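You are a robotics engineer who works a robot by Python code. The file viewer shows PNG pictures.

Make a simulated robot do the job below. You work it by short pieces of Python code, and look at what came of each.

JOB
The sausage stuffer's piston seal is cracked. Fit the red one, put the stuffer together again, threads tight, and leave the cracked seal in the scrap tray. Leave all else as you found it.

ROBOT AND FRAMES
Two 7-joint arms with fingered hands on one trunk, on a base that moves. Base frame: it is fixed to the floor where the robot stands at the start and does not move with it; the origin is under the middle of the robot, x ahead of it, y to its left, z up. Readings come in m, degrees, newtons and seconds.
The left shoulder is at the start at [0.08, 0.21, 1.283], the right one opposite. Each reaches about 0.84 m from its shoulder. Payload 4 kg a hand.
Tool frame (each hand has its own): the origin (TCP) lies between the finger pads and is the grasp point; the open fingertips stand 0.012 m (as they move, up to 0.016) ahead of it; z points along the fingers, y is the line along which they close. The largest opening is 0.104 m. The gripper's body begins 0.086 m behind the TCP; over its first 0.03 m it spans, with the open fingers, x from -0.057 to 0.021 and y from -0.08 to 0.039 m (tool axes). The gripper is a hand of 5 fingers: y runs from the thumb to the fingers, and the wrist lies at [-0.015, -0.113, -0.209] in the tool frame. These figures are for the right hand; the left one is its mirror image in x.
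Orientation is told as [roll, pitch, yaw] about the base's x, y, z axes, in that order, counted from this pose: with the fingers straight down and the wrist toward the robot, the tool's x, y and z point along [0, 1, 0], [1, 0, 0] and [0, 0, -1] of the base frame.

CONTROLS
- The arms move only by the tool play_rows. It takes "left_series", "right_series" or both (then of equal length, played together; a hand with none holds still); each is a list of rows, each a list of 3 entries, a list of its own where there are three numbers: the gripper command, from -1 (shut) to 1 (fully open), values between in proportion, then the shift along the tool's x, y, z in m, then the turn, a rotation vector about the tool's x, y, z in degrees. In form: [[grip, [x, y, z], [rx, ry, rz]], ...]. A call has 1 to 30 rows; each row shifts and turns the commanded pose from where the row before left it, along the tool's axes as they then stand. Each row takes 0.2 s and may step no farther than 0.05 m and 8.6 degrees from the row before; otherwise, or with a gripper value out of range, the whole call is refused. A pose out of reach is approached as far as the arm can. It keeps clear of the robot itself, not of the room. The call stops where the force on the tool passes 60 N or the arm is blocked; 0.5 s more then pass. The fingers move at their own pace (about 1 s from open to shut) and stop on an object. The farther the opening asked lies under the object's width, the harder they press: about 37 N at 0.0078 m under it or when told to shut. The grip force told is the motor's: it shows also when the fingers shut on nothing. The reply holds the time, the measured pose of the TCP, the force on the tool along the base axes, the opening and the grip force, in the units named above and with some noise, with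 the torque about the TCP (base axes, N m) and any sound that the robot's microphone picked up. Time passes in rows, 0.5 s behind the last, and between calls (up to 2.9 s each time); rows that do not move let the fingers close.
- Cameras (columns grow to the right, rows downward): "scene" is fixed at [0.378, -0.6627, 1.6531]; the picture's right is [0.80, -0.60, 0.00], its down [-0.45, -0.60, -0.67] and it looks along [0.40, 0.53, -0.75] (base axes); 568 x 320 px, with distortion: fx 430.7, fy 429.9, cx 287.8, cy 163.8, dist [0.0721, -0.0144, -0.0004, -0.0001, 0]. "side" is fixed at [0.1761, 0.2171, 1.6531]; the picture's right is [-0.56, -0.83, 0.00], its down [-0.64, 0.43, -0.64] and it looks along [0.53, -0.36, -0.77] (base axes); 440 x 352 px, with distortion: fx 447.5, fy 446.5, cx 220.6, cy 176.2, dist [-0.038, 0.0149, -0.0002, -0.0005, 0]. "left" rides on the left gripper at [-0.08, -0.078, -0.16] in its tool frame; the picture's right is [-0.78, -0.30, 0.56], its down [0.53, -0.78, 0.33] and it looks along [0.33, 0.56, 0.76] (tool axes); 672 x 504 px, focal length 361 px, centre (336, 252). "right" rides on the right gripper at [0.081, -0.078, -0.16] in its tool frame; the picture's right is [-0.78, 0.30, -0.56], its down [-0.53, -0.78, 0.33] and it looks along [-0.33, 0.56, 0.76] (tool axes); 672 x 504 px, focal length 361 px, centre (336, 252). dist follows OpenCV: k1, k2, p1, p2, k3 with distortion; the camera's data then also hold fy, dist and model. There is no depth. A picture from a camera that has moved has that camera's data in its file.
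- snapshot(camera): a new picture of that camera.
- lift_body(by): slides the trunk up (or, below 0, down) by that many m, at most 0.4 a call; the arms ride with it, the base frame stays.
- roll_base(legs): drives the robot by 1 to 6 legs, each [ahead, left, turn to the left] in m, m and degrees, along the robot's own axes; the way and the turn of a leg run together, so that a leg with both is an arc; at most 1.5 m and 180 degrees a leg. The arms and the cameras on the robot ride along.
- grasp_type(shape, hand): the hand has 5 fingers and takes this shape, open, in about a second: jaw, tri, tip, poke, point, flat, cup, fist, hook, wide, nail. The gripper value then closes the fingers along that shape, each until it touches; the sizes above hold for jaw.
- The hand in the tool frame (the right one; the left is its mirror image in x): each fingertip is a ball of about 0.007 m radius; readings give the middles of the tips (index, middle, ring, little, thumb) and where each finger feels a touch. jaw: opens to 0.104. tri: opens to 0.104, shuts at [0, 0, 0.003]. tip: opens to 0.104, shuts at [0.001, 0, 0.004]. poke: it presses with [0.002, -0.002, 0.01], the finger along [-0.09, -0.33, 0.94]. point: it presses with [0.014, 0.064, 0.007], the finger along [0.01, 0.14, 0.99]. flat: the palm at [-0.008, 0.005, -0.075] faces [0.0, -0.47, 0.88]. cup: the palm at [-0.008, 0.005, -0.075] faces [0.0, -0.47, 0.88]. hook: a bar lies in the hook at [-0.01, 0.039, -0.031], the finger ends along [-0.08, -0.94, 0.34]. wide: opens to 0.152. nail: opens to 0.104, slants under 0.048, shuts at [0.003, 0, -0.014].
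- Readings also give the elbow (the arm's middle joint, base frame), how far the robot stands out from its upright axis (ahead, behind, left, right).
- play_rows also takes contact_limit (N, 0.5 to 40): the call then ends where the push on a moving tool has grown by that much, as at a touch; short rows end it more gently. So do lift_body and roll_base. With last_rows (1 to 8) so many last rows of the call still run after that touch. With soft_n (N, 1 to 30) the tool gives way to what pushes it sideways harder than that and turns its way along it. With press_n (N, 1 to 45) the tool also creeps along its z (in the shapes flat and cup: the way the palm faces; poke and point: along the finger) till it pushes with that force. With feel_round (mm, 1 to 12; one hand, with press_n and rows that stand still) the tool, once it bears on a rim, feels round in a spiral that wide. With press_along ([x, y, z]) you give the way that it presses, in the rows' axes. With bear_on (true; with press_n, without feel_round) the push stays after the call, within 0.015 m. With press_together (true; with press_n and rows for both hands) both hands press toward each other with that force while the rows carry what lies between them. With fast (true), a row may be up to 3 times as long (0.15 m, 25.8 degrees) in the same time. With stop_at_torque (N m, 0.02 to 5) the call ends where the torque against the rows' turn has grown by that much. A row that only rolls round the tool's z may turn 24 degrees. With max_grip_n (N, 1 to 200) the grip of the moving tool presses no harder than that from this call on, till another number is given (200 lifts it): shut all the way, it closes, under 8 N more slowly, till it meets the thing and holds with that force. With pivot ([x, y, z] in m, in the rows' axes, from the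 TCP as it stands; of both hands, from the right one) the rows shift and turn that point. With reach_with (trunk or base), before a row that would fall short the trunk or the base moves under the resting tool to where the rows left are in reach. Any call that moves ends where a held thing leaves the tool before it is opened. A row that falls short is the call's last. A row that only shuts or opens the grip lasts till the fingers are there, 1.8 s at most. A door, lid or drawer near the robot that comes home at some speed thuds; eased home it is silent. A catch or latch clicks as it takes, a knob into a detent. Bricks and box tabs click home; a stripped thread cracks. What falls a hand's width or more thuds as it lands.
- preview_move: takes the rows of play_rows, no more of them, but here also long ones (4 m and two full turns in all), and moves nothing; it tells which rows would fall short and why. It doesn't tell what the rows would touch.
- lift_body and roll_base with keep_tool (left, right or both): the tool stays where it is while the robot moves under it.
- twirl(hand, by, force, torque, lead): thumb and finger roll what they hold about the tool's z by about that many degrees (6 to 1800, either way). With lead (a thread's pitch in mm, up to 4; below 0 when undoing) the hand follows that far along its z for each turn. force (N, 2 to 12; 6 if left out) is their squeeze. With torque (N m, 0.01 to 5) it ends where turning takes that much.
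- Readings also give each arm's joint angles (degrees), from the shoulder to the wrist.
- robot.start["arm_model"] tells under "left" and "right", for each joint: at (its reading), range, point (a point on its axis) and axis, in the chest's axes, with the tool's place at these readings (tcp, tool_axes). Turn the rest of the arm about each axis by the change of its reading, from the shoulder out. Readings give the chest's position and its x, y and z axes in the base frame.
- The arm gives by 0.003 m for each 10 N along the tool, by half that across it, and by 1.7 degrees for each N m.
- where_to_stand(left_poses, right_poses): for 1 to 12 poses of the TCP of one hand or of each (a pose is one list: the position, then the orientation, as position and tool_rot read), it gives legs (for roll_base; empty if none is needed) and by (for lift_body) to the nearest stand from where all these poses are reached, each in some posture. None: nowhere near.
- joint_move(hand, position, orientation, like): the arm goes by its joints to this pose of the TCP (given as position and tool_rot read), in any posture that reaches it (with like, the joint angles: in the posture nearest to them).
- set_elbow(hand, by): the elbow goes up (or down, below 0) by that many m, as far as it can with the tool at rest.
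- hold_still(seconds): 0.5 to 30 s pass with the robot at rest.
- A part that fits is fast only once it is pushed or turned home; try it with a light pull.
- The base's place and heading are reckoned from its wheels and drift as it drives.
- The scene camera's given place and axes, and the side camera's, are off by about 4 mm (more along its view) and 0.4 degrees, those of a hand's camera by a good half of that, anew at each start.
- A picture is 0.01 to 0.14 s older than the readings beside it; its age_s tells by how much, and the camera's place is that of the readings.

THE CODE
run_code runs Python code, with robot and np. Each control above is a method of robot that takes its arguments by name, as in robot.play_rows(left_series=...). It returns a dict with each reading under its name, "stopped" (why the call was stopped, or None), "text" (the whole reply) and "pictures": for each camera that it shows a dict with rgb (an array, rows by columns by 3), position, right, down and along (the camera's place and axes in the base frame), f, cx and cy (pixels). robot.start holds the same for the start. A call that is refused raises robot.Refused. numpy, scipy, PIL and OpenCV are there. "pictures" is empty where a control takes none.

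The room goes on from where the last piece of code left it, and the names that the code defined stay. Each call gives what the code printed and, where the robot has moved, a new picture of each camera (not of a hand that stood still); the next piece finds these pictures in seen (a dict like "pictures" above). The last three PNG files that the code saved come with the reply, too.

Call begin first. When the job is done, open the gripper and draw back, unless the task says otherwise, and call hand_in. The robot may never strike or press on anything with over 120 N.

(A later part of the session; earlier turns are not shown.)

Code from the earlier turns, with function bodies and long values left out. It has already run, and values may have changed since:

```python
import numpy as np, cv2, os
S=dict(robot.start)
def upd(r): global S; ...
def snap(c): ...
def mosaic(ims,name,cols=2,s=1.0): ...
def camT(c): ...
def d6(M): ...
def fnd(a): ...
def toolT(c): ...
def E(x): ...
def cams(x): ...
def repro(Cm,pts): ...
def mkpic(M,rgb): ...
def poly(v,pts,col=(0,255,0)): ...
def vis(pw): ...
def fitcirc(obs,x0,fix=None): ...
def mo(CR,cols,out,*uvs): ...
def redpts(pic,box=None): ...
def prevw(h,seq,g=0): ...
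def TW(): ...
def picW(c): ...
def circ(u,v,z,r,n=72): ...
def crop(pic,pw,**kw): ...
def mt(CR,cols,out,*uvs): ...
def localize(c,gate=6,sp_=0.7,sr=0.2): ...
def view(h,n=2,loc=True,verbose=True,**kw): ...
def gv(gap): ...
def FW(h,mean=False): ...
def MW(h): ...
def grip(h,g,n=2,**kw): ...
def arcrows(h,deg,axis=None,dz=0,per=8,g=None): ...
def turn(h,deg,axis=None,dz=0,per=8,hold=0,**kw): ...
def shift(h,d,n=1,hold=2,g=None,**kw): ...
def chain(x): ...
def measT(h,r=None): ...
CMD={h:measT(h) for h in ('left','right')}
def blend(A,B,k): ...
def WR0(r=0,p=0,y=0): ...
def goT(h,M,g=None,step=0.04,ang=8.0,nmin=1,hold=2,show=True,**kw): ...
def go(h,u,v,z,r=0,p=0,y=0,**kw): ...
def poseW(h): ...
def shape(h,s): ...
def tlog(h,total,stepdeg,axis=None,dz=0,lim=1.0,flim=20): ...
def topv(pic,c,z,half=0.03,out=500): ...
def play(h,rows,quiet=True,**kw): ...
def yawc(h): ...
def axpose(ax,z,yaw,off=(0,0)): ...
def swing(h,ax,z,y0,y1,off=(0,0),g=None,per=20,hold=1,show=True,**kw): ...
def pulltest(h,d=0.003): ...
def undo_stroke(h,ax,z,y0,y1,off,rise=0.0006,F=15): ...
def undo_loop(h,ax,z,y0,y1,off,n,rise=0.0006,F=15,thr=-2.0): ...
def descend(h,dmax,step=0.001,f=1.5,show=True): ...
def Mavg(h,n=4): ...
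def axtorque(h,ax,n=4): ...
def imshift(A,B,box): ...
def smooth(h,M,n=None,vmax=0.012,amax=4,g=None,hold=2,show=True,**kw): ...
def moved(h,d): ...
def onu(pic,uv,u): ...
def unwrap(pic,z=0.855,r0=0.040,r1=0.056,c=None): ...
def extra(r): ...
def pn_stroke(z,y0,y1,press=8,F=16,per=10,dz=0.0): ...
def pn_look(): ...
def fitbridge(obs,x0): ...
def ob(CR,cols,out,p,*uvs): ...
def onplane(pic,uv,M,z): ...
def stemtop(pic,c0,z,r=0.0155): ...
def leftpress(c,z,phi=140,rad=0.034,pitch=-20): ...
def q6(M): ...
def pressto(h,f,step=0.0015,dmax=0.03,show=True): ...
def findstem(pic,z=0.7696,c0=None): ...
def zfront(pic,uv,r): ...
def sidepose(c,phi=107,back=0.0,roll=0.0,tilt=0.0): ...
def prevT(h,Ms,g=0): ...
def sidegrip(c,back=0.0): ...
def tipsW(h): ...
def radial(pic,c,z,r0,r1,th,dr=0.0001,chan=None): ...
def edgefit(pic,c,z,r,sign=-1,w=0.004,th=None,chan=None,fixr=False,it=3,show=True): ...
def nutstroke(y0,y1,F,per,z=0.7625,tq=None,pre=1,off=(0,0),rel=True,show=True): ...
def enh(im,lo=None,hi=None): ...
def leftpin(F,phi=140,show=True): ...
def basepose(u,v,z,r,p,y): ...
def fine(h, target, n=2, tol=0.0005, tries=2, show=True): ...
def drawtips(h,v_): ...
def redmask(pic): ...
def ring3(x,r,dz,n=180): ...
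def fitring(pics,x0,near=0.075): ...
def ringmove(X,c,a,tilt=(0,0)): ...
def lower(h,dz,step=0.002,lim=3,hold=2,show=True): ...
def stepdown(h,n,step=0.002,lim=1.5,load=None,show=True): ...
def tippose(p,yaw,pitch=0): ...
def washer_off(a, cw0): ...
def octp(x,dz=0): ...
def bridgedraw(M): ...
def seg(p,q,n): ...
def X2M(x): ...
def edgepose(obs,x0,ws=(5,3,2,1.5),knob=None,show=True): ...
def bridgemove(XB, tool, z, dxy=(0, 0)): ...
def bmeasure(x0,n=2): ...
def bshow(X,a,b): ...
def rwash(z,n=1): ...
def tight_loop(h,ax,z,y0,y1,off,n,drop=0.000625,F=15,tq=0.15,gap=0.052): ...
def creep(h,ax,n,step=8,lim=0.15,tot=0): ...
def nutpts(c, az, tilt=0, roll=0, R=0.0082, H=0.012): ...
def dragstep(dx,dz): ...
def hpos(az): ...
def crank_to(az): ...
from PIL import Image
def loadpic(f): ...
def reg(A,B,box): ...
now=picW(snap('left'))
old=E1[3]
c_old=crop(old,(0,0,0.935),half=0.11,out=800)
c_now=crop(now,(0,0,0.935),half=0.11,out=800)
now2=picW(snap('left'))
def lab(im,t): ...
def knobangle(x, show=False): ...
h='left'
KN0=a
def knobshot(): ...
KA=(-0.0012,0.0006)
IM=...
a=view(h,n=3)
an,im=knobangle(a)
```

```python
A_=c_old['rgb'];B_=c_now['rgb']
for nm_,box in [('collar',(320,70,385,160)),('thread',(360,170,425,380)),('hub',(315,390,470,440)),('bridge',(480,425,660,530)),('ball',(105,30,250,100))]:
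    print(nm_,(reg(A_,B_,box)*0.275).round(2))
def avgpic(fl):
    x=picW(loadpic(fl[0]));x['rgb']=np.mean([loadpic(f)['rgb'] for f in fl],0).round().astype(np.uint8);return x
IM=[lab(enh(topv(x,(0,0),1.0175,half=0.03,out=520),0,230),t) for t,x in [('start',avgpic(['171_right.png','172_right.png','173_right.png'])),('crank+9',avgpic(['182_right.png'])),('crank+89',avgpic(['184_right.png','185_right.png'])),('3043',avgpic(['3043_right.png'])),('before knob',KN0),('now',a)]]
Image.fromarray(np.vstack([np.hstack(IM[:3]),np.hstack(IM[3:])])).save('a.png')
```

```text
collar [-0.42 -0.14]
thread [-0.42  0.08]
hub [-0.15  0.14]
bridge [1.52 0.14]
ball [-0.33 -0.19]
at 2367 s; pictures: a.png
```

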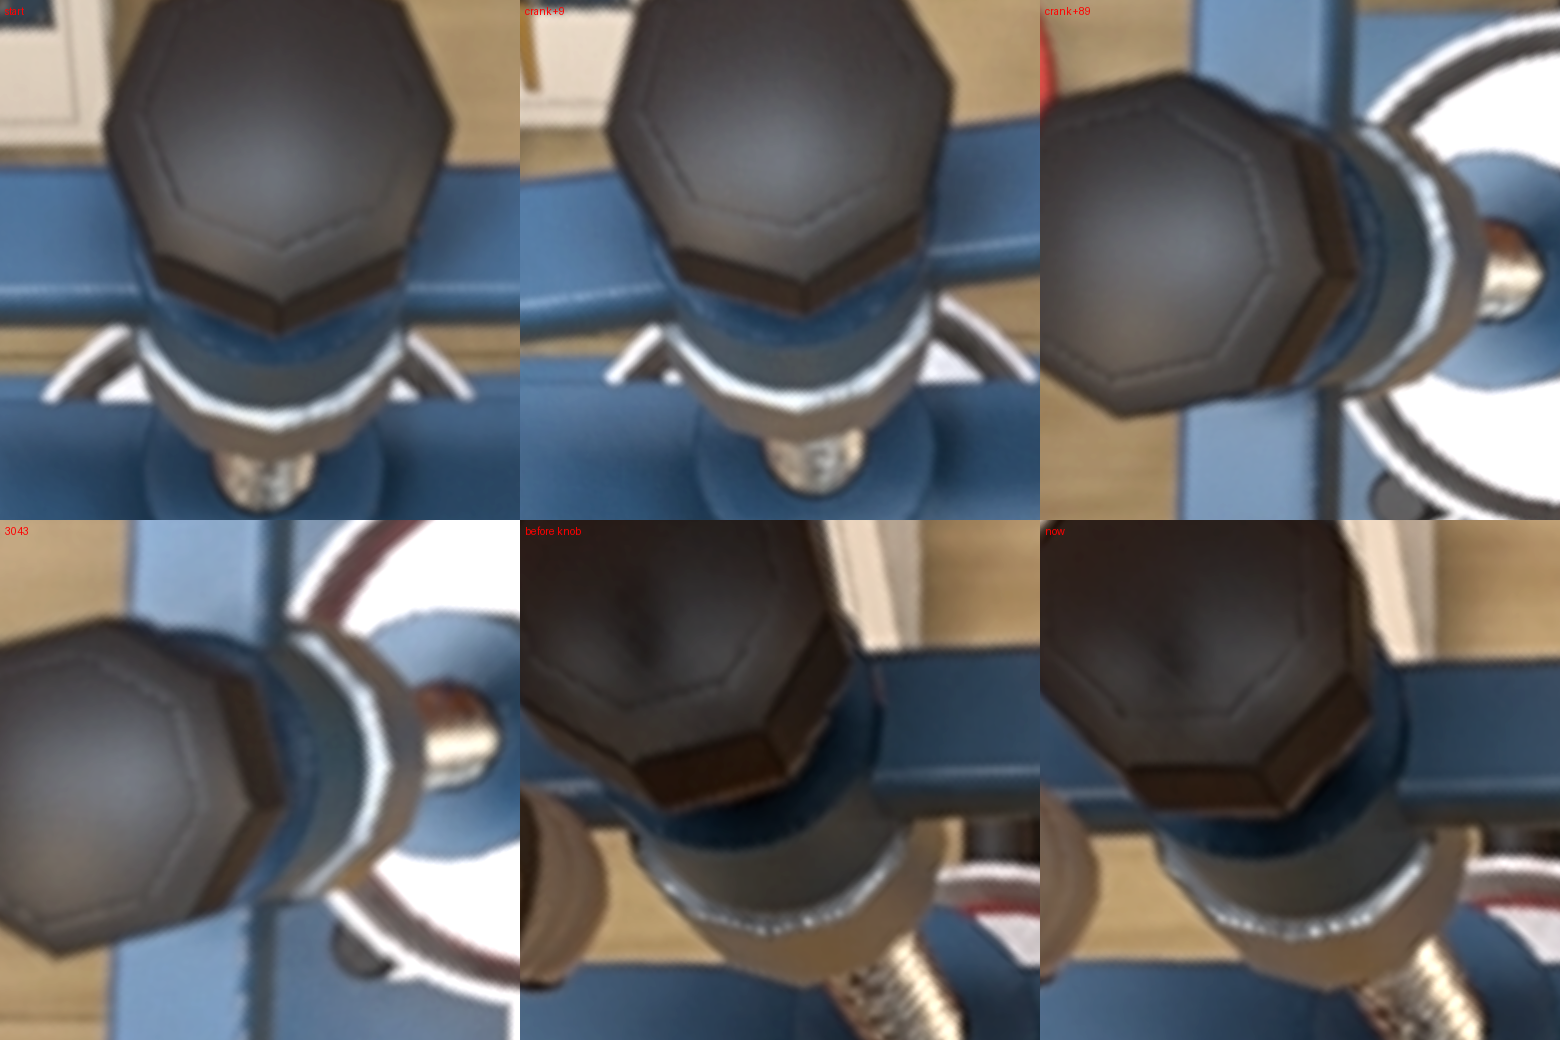

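```python
o1=crop(old,(0,0,0.935),half=0.125,out=1000)['rgb'];n1=crop(now,(0,0,0.935),half=0.125,out=1000)['rgb']
Image.fromarray(np.hstack([o1,n1])[::2,::2]).save('a.png')
res={}
for nm_,box in [('colL',(60,640,200,760)),('colR',(800,630,930,720)),('washL',(60,520,175,560)),('washR',(800,515,920,555)),('collar',(410,130,490,232)),('thrU',(455,240,540,320)),('thrM',(455,320,540,400)),('thrL',(455,400,540,480)),('hub',(405,485,585,540)),('hubB',(425,610,565,650)),('ball',(175,90,340,170))]:
    res[nm_]=reg(o1,n1,box)*0.25;print(nm_,res[nm_].round(2))
print('scale',(res['colR'][0]-res['colL'][0])/190,(res['washR'][0]-res['washL'][0])/190)
print(old['position'],now['position'])
```

```text
colL [ 0.8  -0.38]
colR [ 0.7  -0.62]
washL [0.83 0.26]
washR [0.43 0.2 ]
collar [-0.54 -0.13]
thrU [-0.43  0.11]
thrM [-0.39  0.08]
thrL [-0.37 -0.11]
hub [-0.17  0.12]
hubB [-0.14  0.11]
ball [-0.31 -0.19]
scale -0.0005040803335999188 -0.0020937278254055665
[-0.325   0.0117  0.968 ] [-0.3208  0.0119  0.9696]
at 2367 s; pictures: a.png
```

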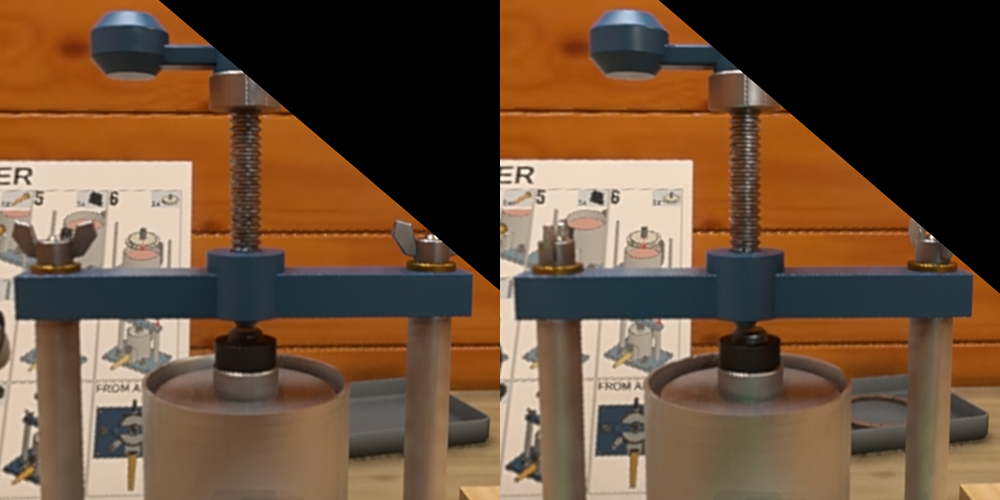

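```python
old2=avgpic(['104_left.png','105_left.png','106_left.png'])
o2=crop(old2,(0,0,0.975),half=0.1,out=800)['rgb'];n2=crop(now2,(0,0,0.975),half=0.1,out=800)['rgb']
Image.fromarray(np.hstack([o2,n2])).save('a.png')
for nm_,box in [('collar',(315,215,480,320)),('crankhub',(320,140,470,235)),('thrU',(360,320,440,400)),('thrM',(360,400,440,480)),('thrL',(360,480,440,560)),('hub',(310,545,480,620)),('bridgeR',(500,560,700,670))]:
    print(nm_,(reg(o2,n2,box)*0.25).round(2))
print(old2['position'],now2['position'])
```

```text
collar [-0.69  1.13]
crankhub [-0.6   1.13]
thrU [-0.81  0.84]
thrM [-0.63  0.82]
thrL [-0.65  0.77]
hub [-0.56  0.68]
bridgeR [0.35 0.4 ]
[-0.319   0.1042  1.0421] [-0.3144  0.1033  1.0431]
at 2367 s; pictures: a.png
```

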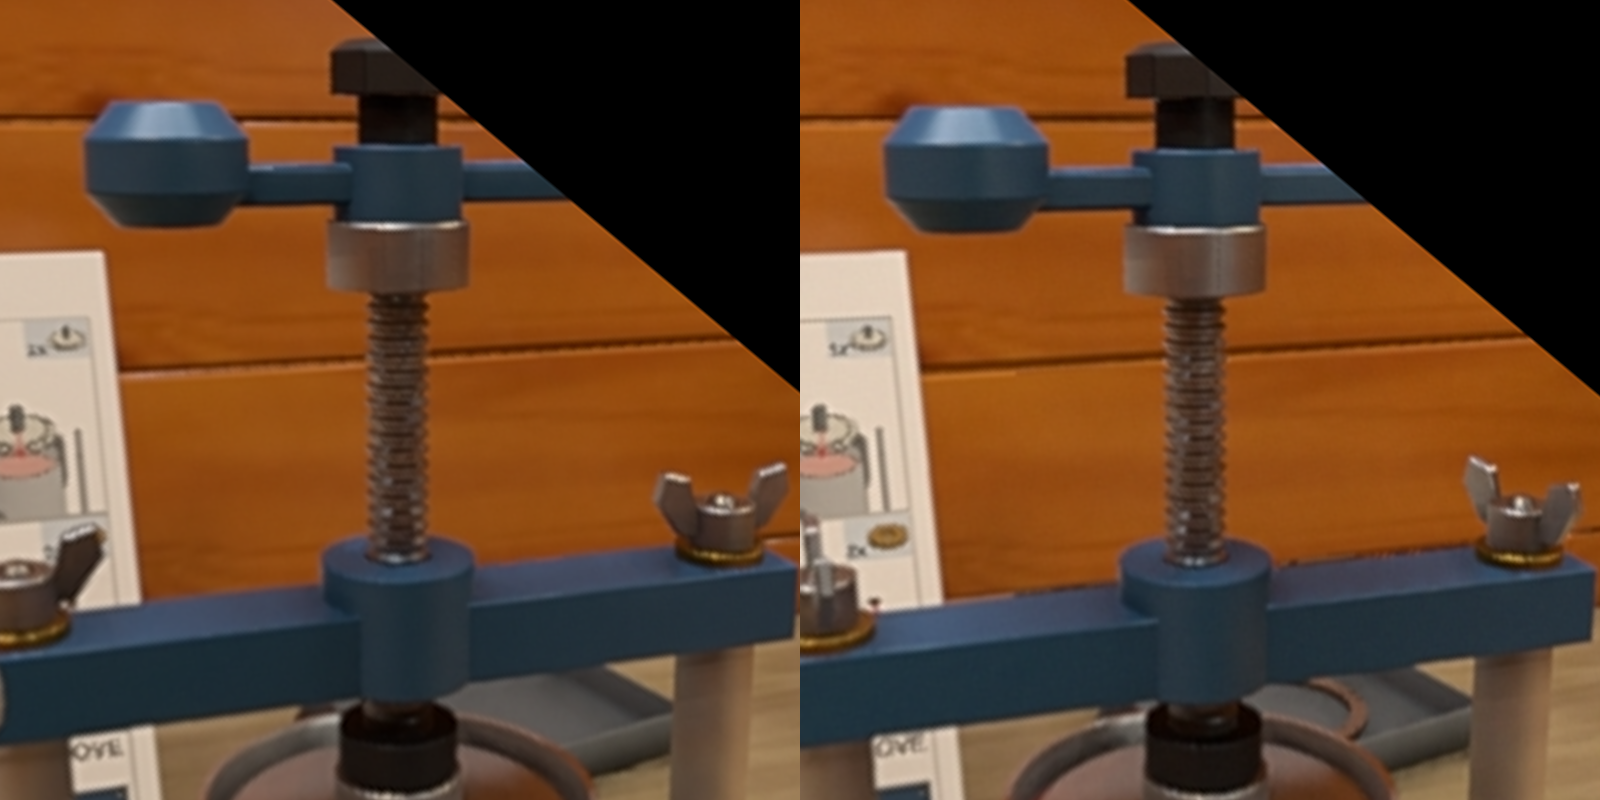

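```python
shift('left',[0,0,0.04],2,0)
prevw('left',[(-0.06,0.12,1.13,0,-10,-15),(-0.12,0.30,1.10,0,-15,-15)])
go('left',-0.06,0.12,1.13,0,-10,-15,hold=0,show=False);go('left',-0.12,0.30,1.10,0,-15,-15)
prevw('right',[(0.05,-0.27,1.18,0,-30,60),(0.08,-0.27,1.18,0,-35,30)])
print(S['right_elbow'],S['right_joint angles'])
```

```text
left t 2368.0 W [-0.0003 -0.0005  1.1247] rpy [  0.    0.  -14.8] F [-0.3  0.3 -0.3] M [-0.02  0.02  0.05] gap 0.0563 gf 0.1 stop None
[1, 2] every row is in reach
left fingertips at the last pose, as now bent (base frame): [[0.577, 0.041, 1.105], [0.578, 0.059, 1.105], [0.523, 0.078, 1.151], [0.521, 0.091, 1.157], [0.509, 0.054, 1.087]]
left t 2372.0 W [-0.1185  0.3008  1.0989] rpy [ -0.2 -15.1 -14.9] F [0.4 0.2 0.9] M [-0.01  0.   -0.01] gap 0.0563 gf 0.1 stop None
[1, 2] every row is in reach
right fingertips at the last pose, as now bent (base frame): [[0.871, -0.438, 1.196], [0.883, -0.45, 1.195], [0.845, -0.507, 1.221], [0.848, -0.519, 1.226], [0.837, -0.48, 1.159]]
[0.5375, -0.7119, 1.4063] [59.8, 91.6, -104.1, 72.1, -35.6, 69.2, 91.5]
at 2372 s; pictures: scene, left, side
```

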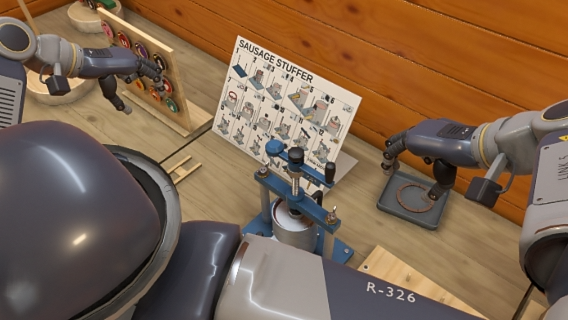

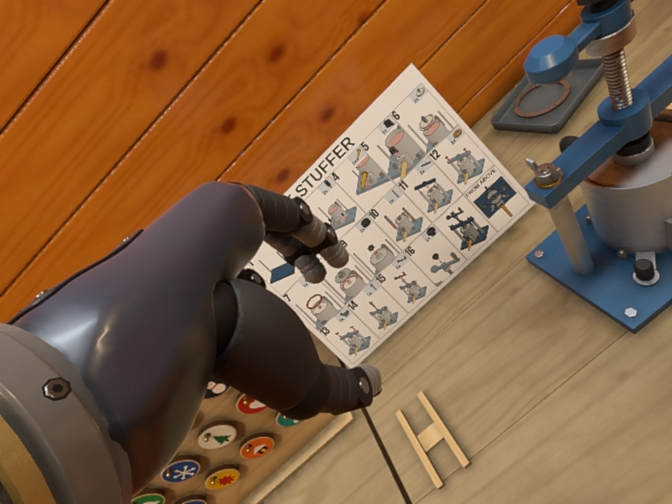

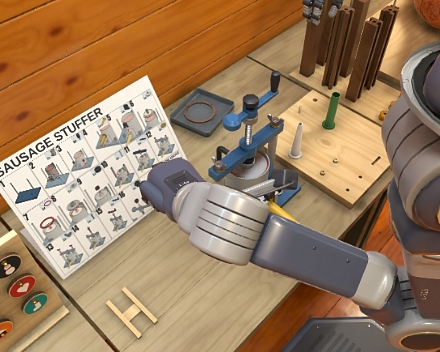

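```python
prevw('right',[(-0.09,-0.30,1.15,0,-15,85)])
prevw('left',[(-0.14,0.40,1.10,0,-15,-15)])
go('right',-0.09,-0.30,1.15,0,-15,85);go('left',-0.14,0.40,1.10,0,-15,-15)
play('right',[[1,[0,0,0],[0,0,0]]]*2);play('left',[[1,[0,0,0],[0,0,0]]]*2)
r=upd(robot.hold_still(seconds=3))
s=snap('side');sc=snap('scene');s0=robot.start['pictures']['side'];sc0=robot.start['pictures']['scene']
up=lambda im,k: cv2.resize(im,None,fx=k,fy=k,interpolation=cv2.INTER_CUBIC)
Image.fromarray(np.hstack([up(s0['rgb'],1.8),up(s['rgb'],1.8)])).save('a.png')
Image.fromarray(np.vstack([up(sc0['rgb'],1.8),up(sc['rgb'],1.8)])).save('b.png')
```

```text
[1] every row is in reach
right fingertips at the last pose, as now bent (base frame): [[0.683, -0.497, 1.155], [0.7, -0.495, 1.155], [0.723, -0.546, 1.201], [0.735, -0.548, 1.208], [0.7, -0.559, 1.139]]
[1] every row is in reach
left fingertips at the last pose, as now bent (base frame): [[0.535, 0.133, 1.106], [0.536, 0.151, 1.106], [0.481, 0.17, 1.152], [0.479, 0.182, 1.159], [0.467, 0.146, 1.089]]
   (rebased by [0.2 3.8 1.4 0.1 0.  0.2] )
right t 2373.8 W [-0.0898 -0.2959  1.1496] rpy [  0.1 -14.9  84.8] F [-0.8  0.5  0. ] M [-0.02  0.   -0.02] gap 0.0493 gf 0.0 stop None
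left t 2375.1 W [-0.1416  0.4     1.0987] rpy [ -0.2 -15.1 -14.9] F [-0.6 -0.7 -0.1] M [ 0.01 -0.01  0.  ] gap 0.0563 gf 0.1 stop None
at 2389 s; pictures: scene, right, left, side, a.png, b.png
```

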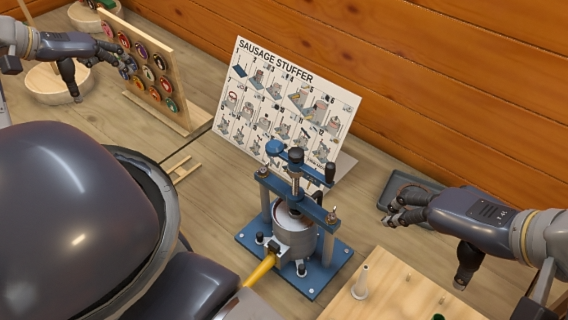

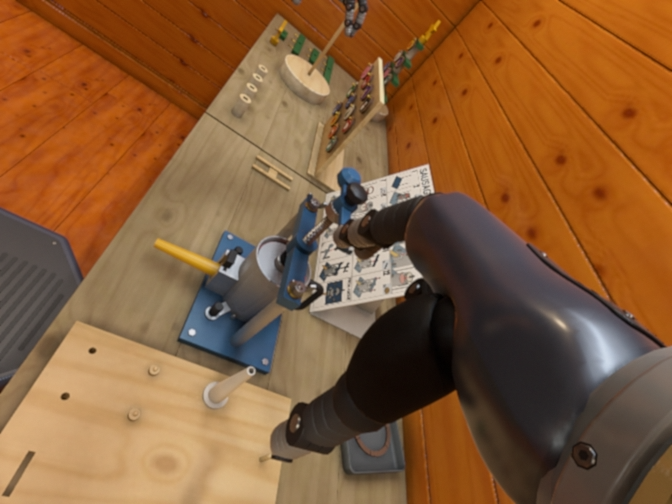

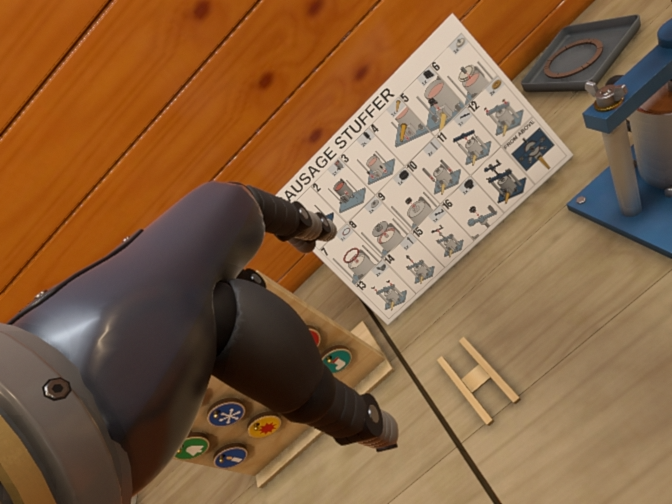

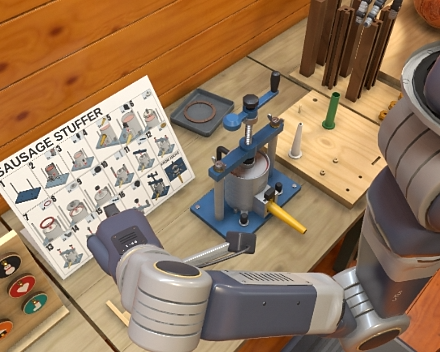

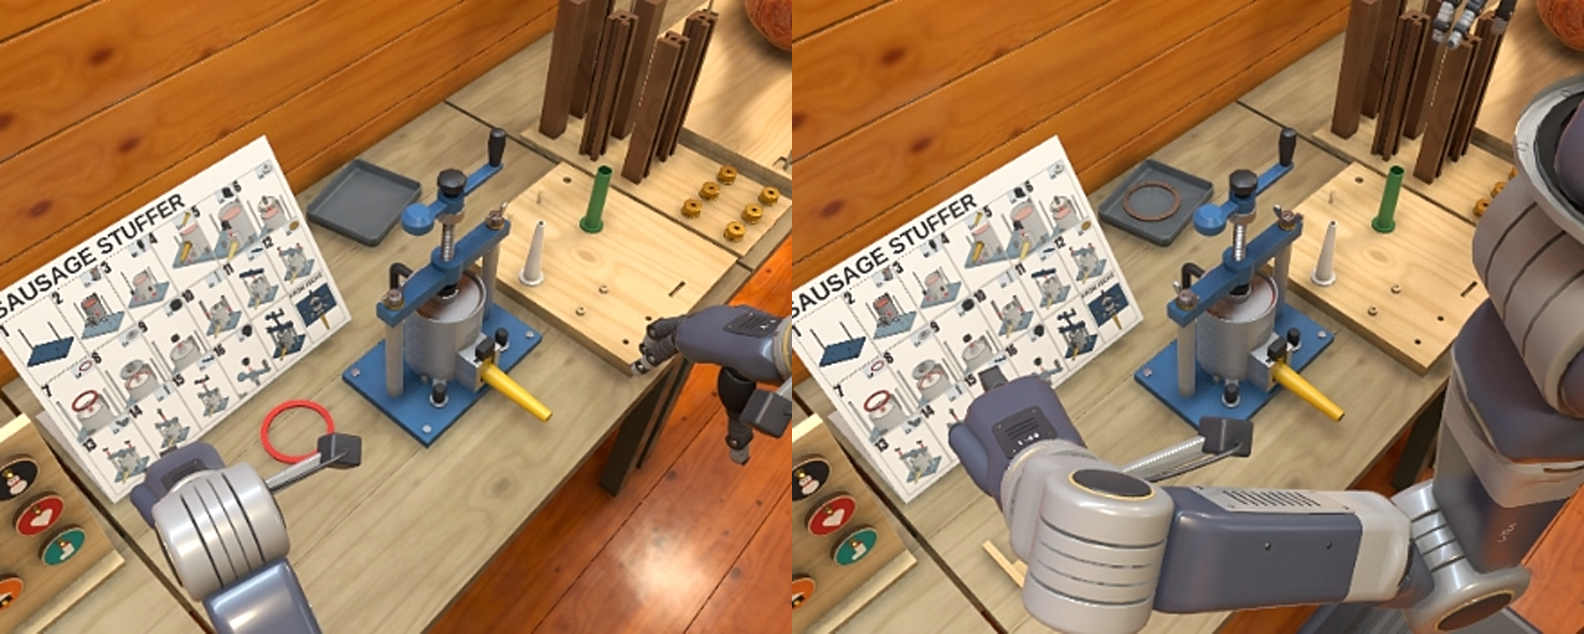

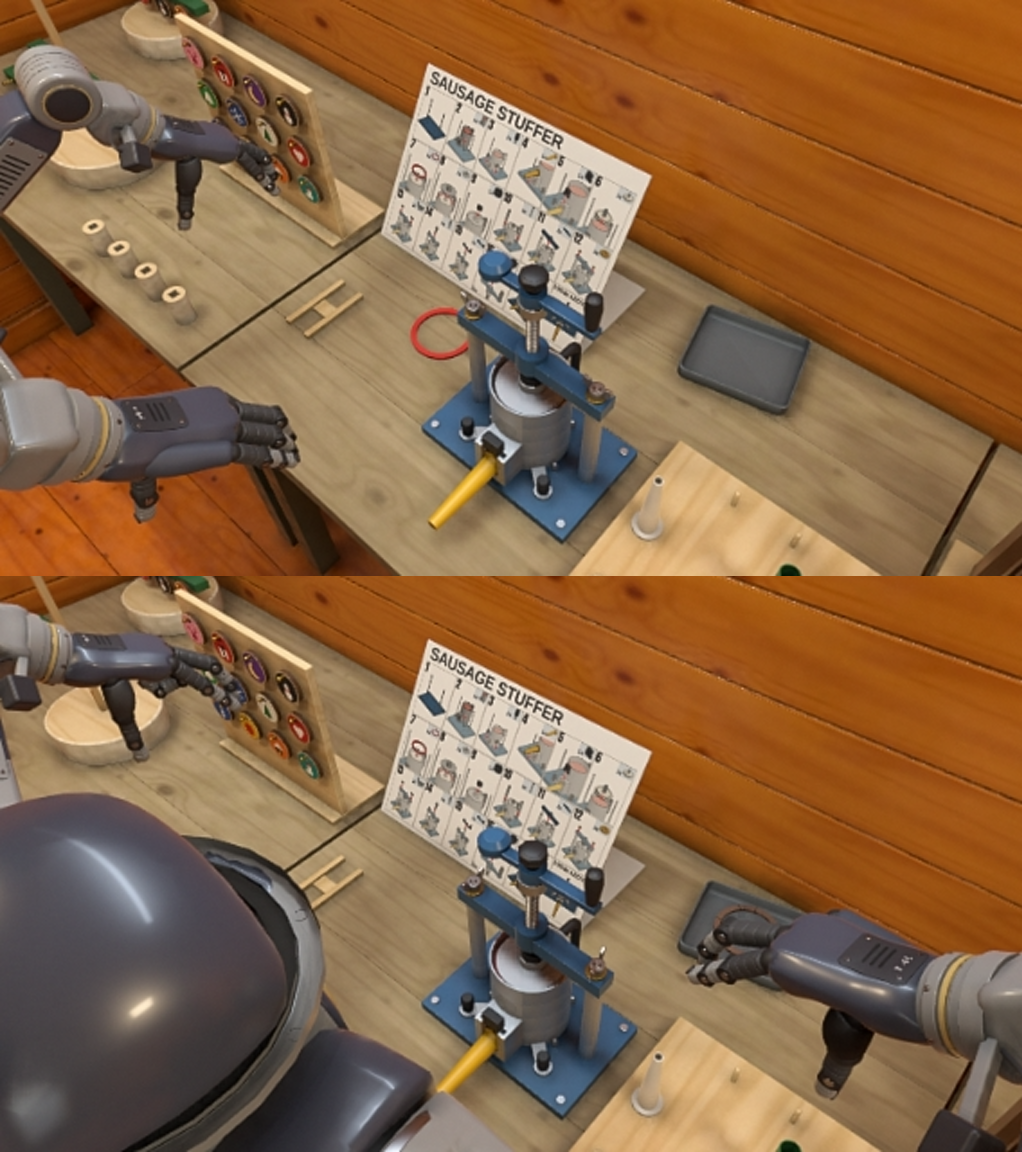

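Request:
hand_in()

```text
Handed in.
```

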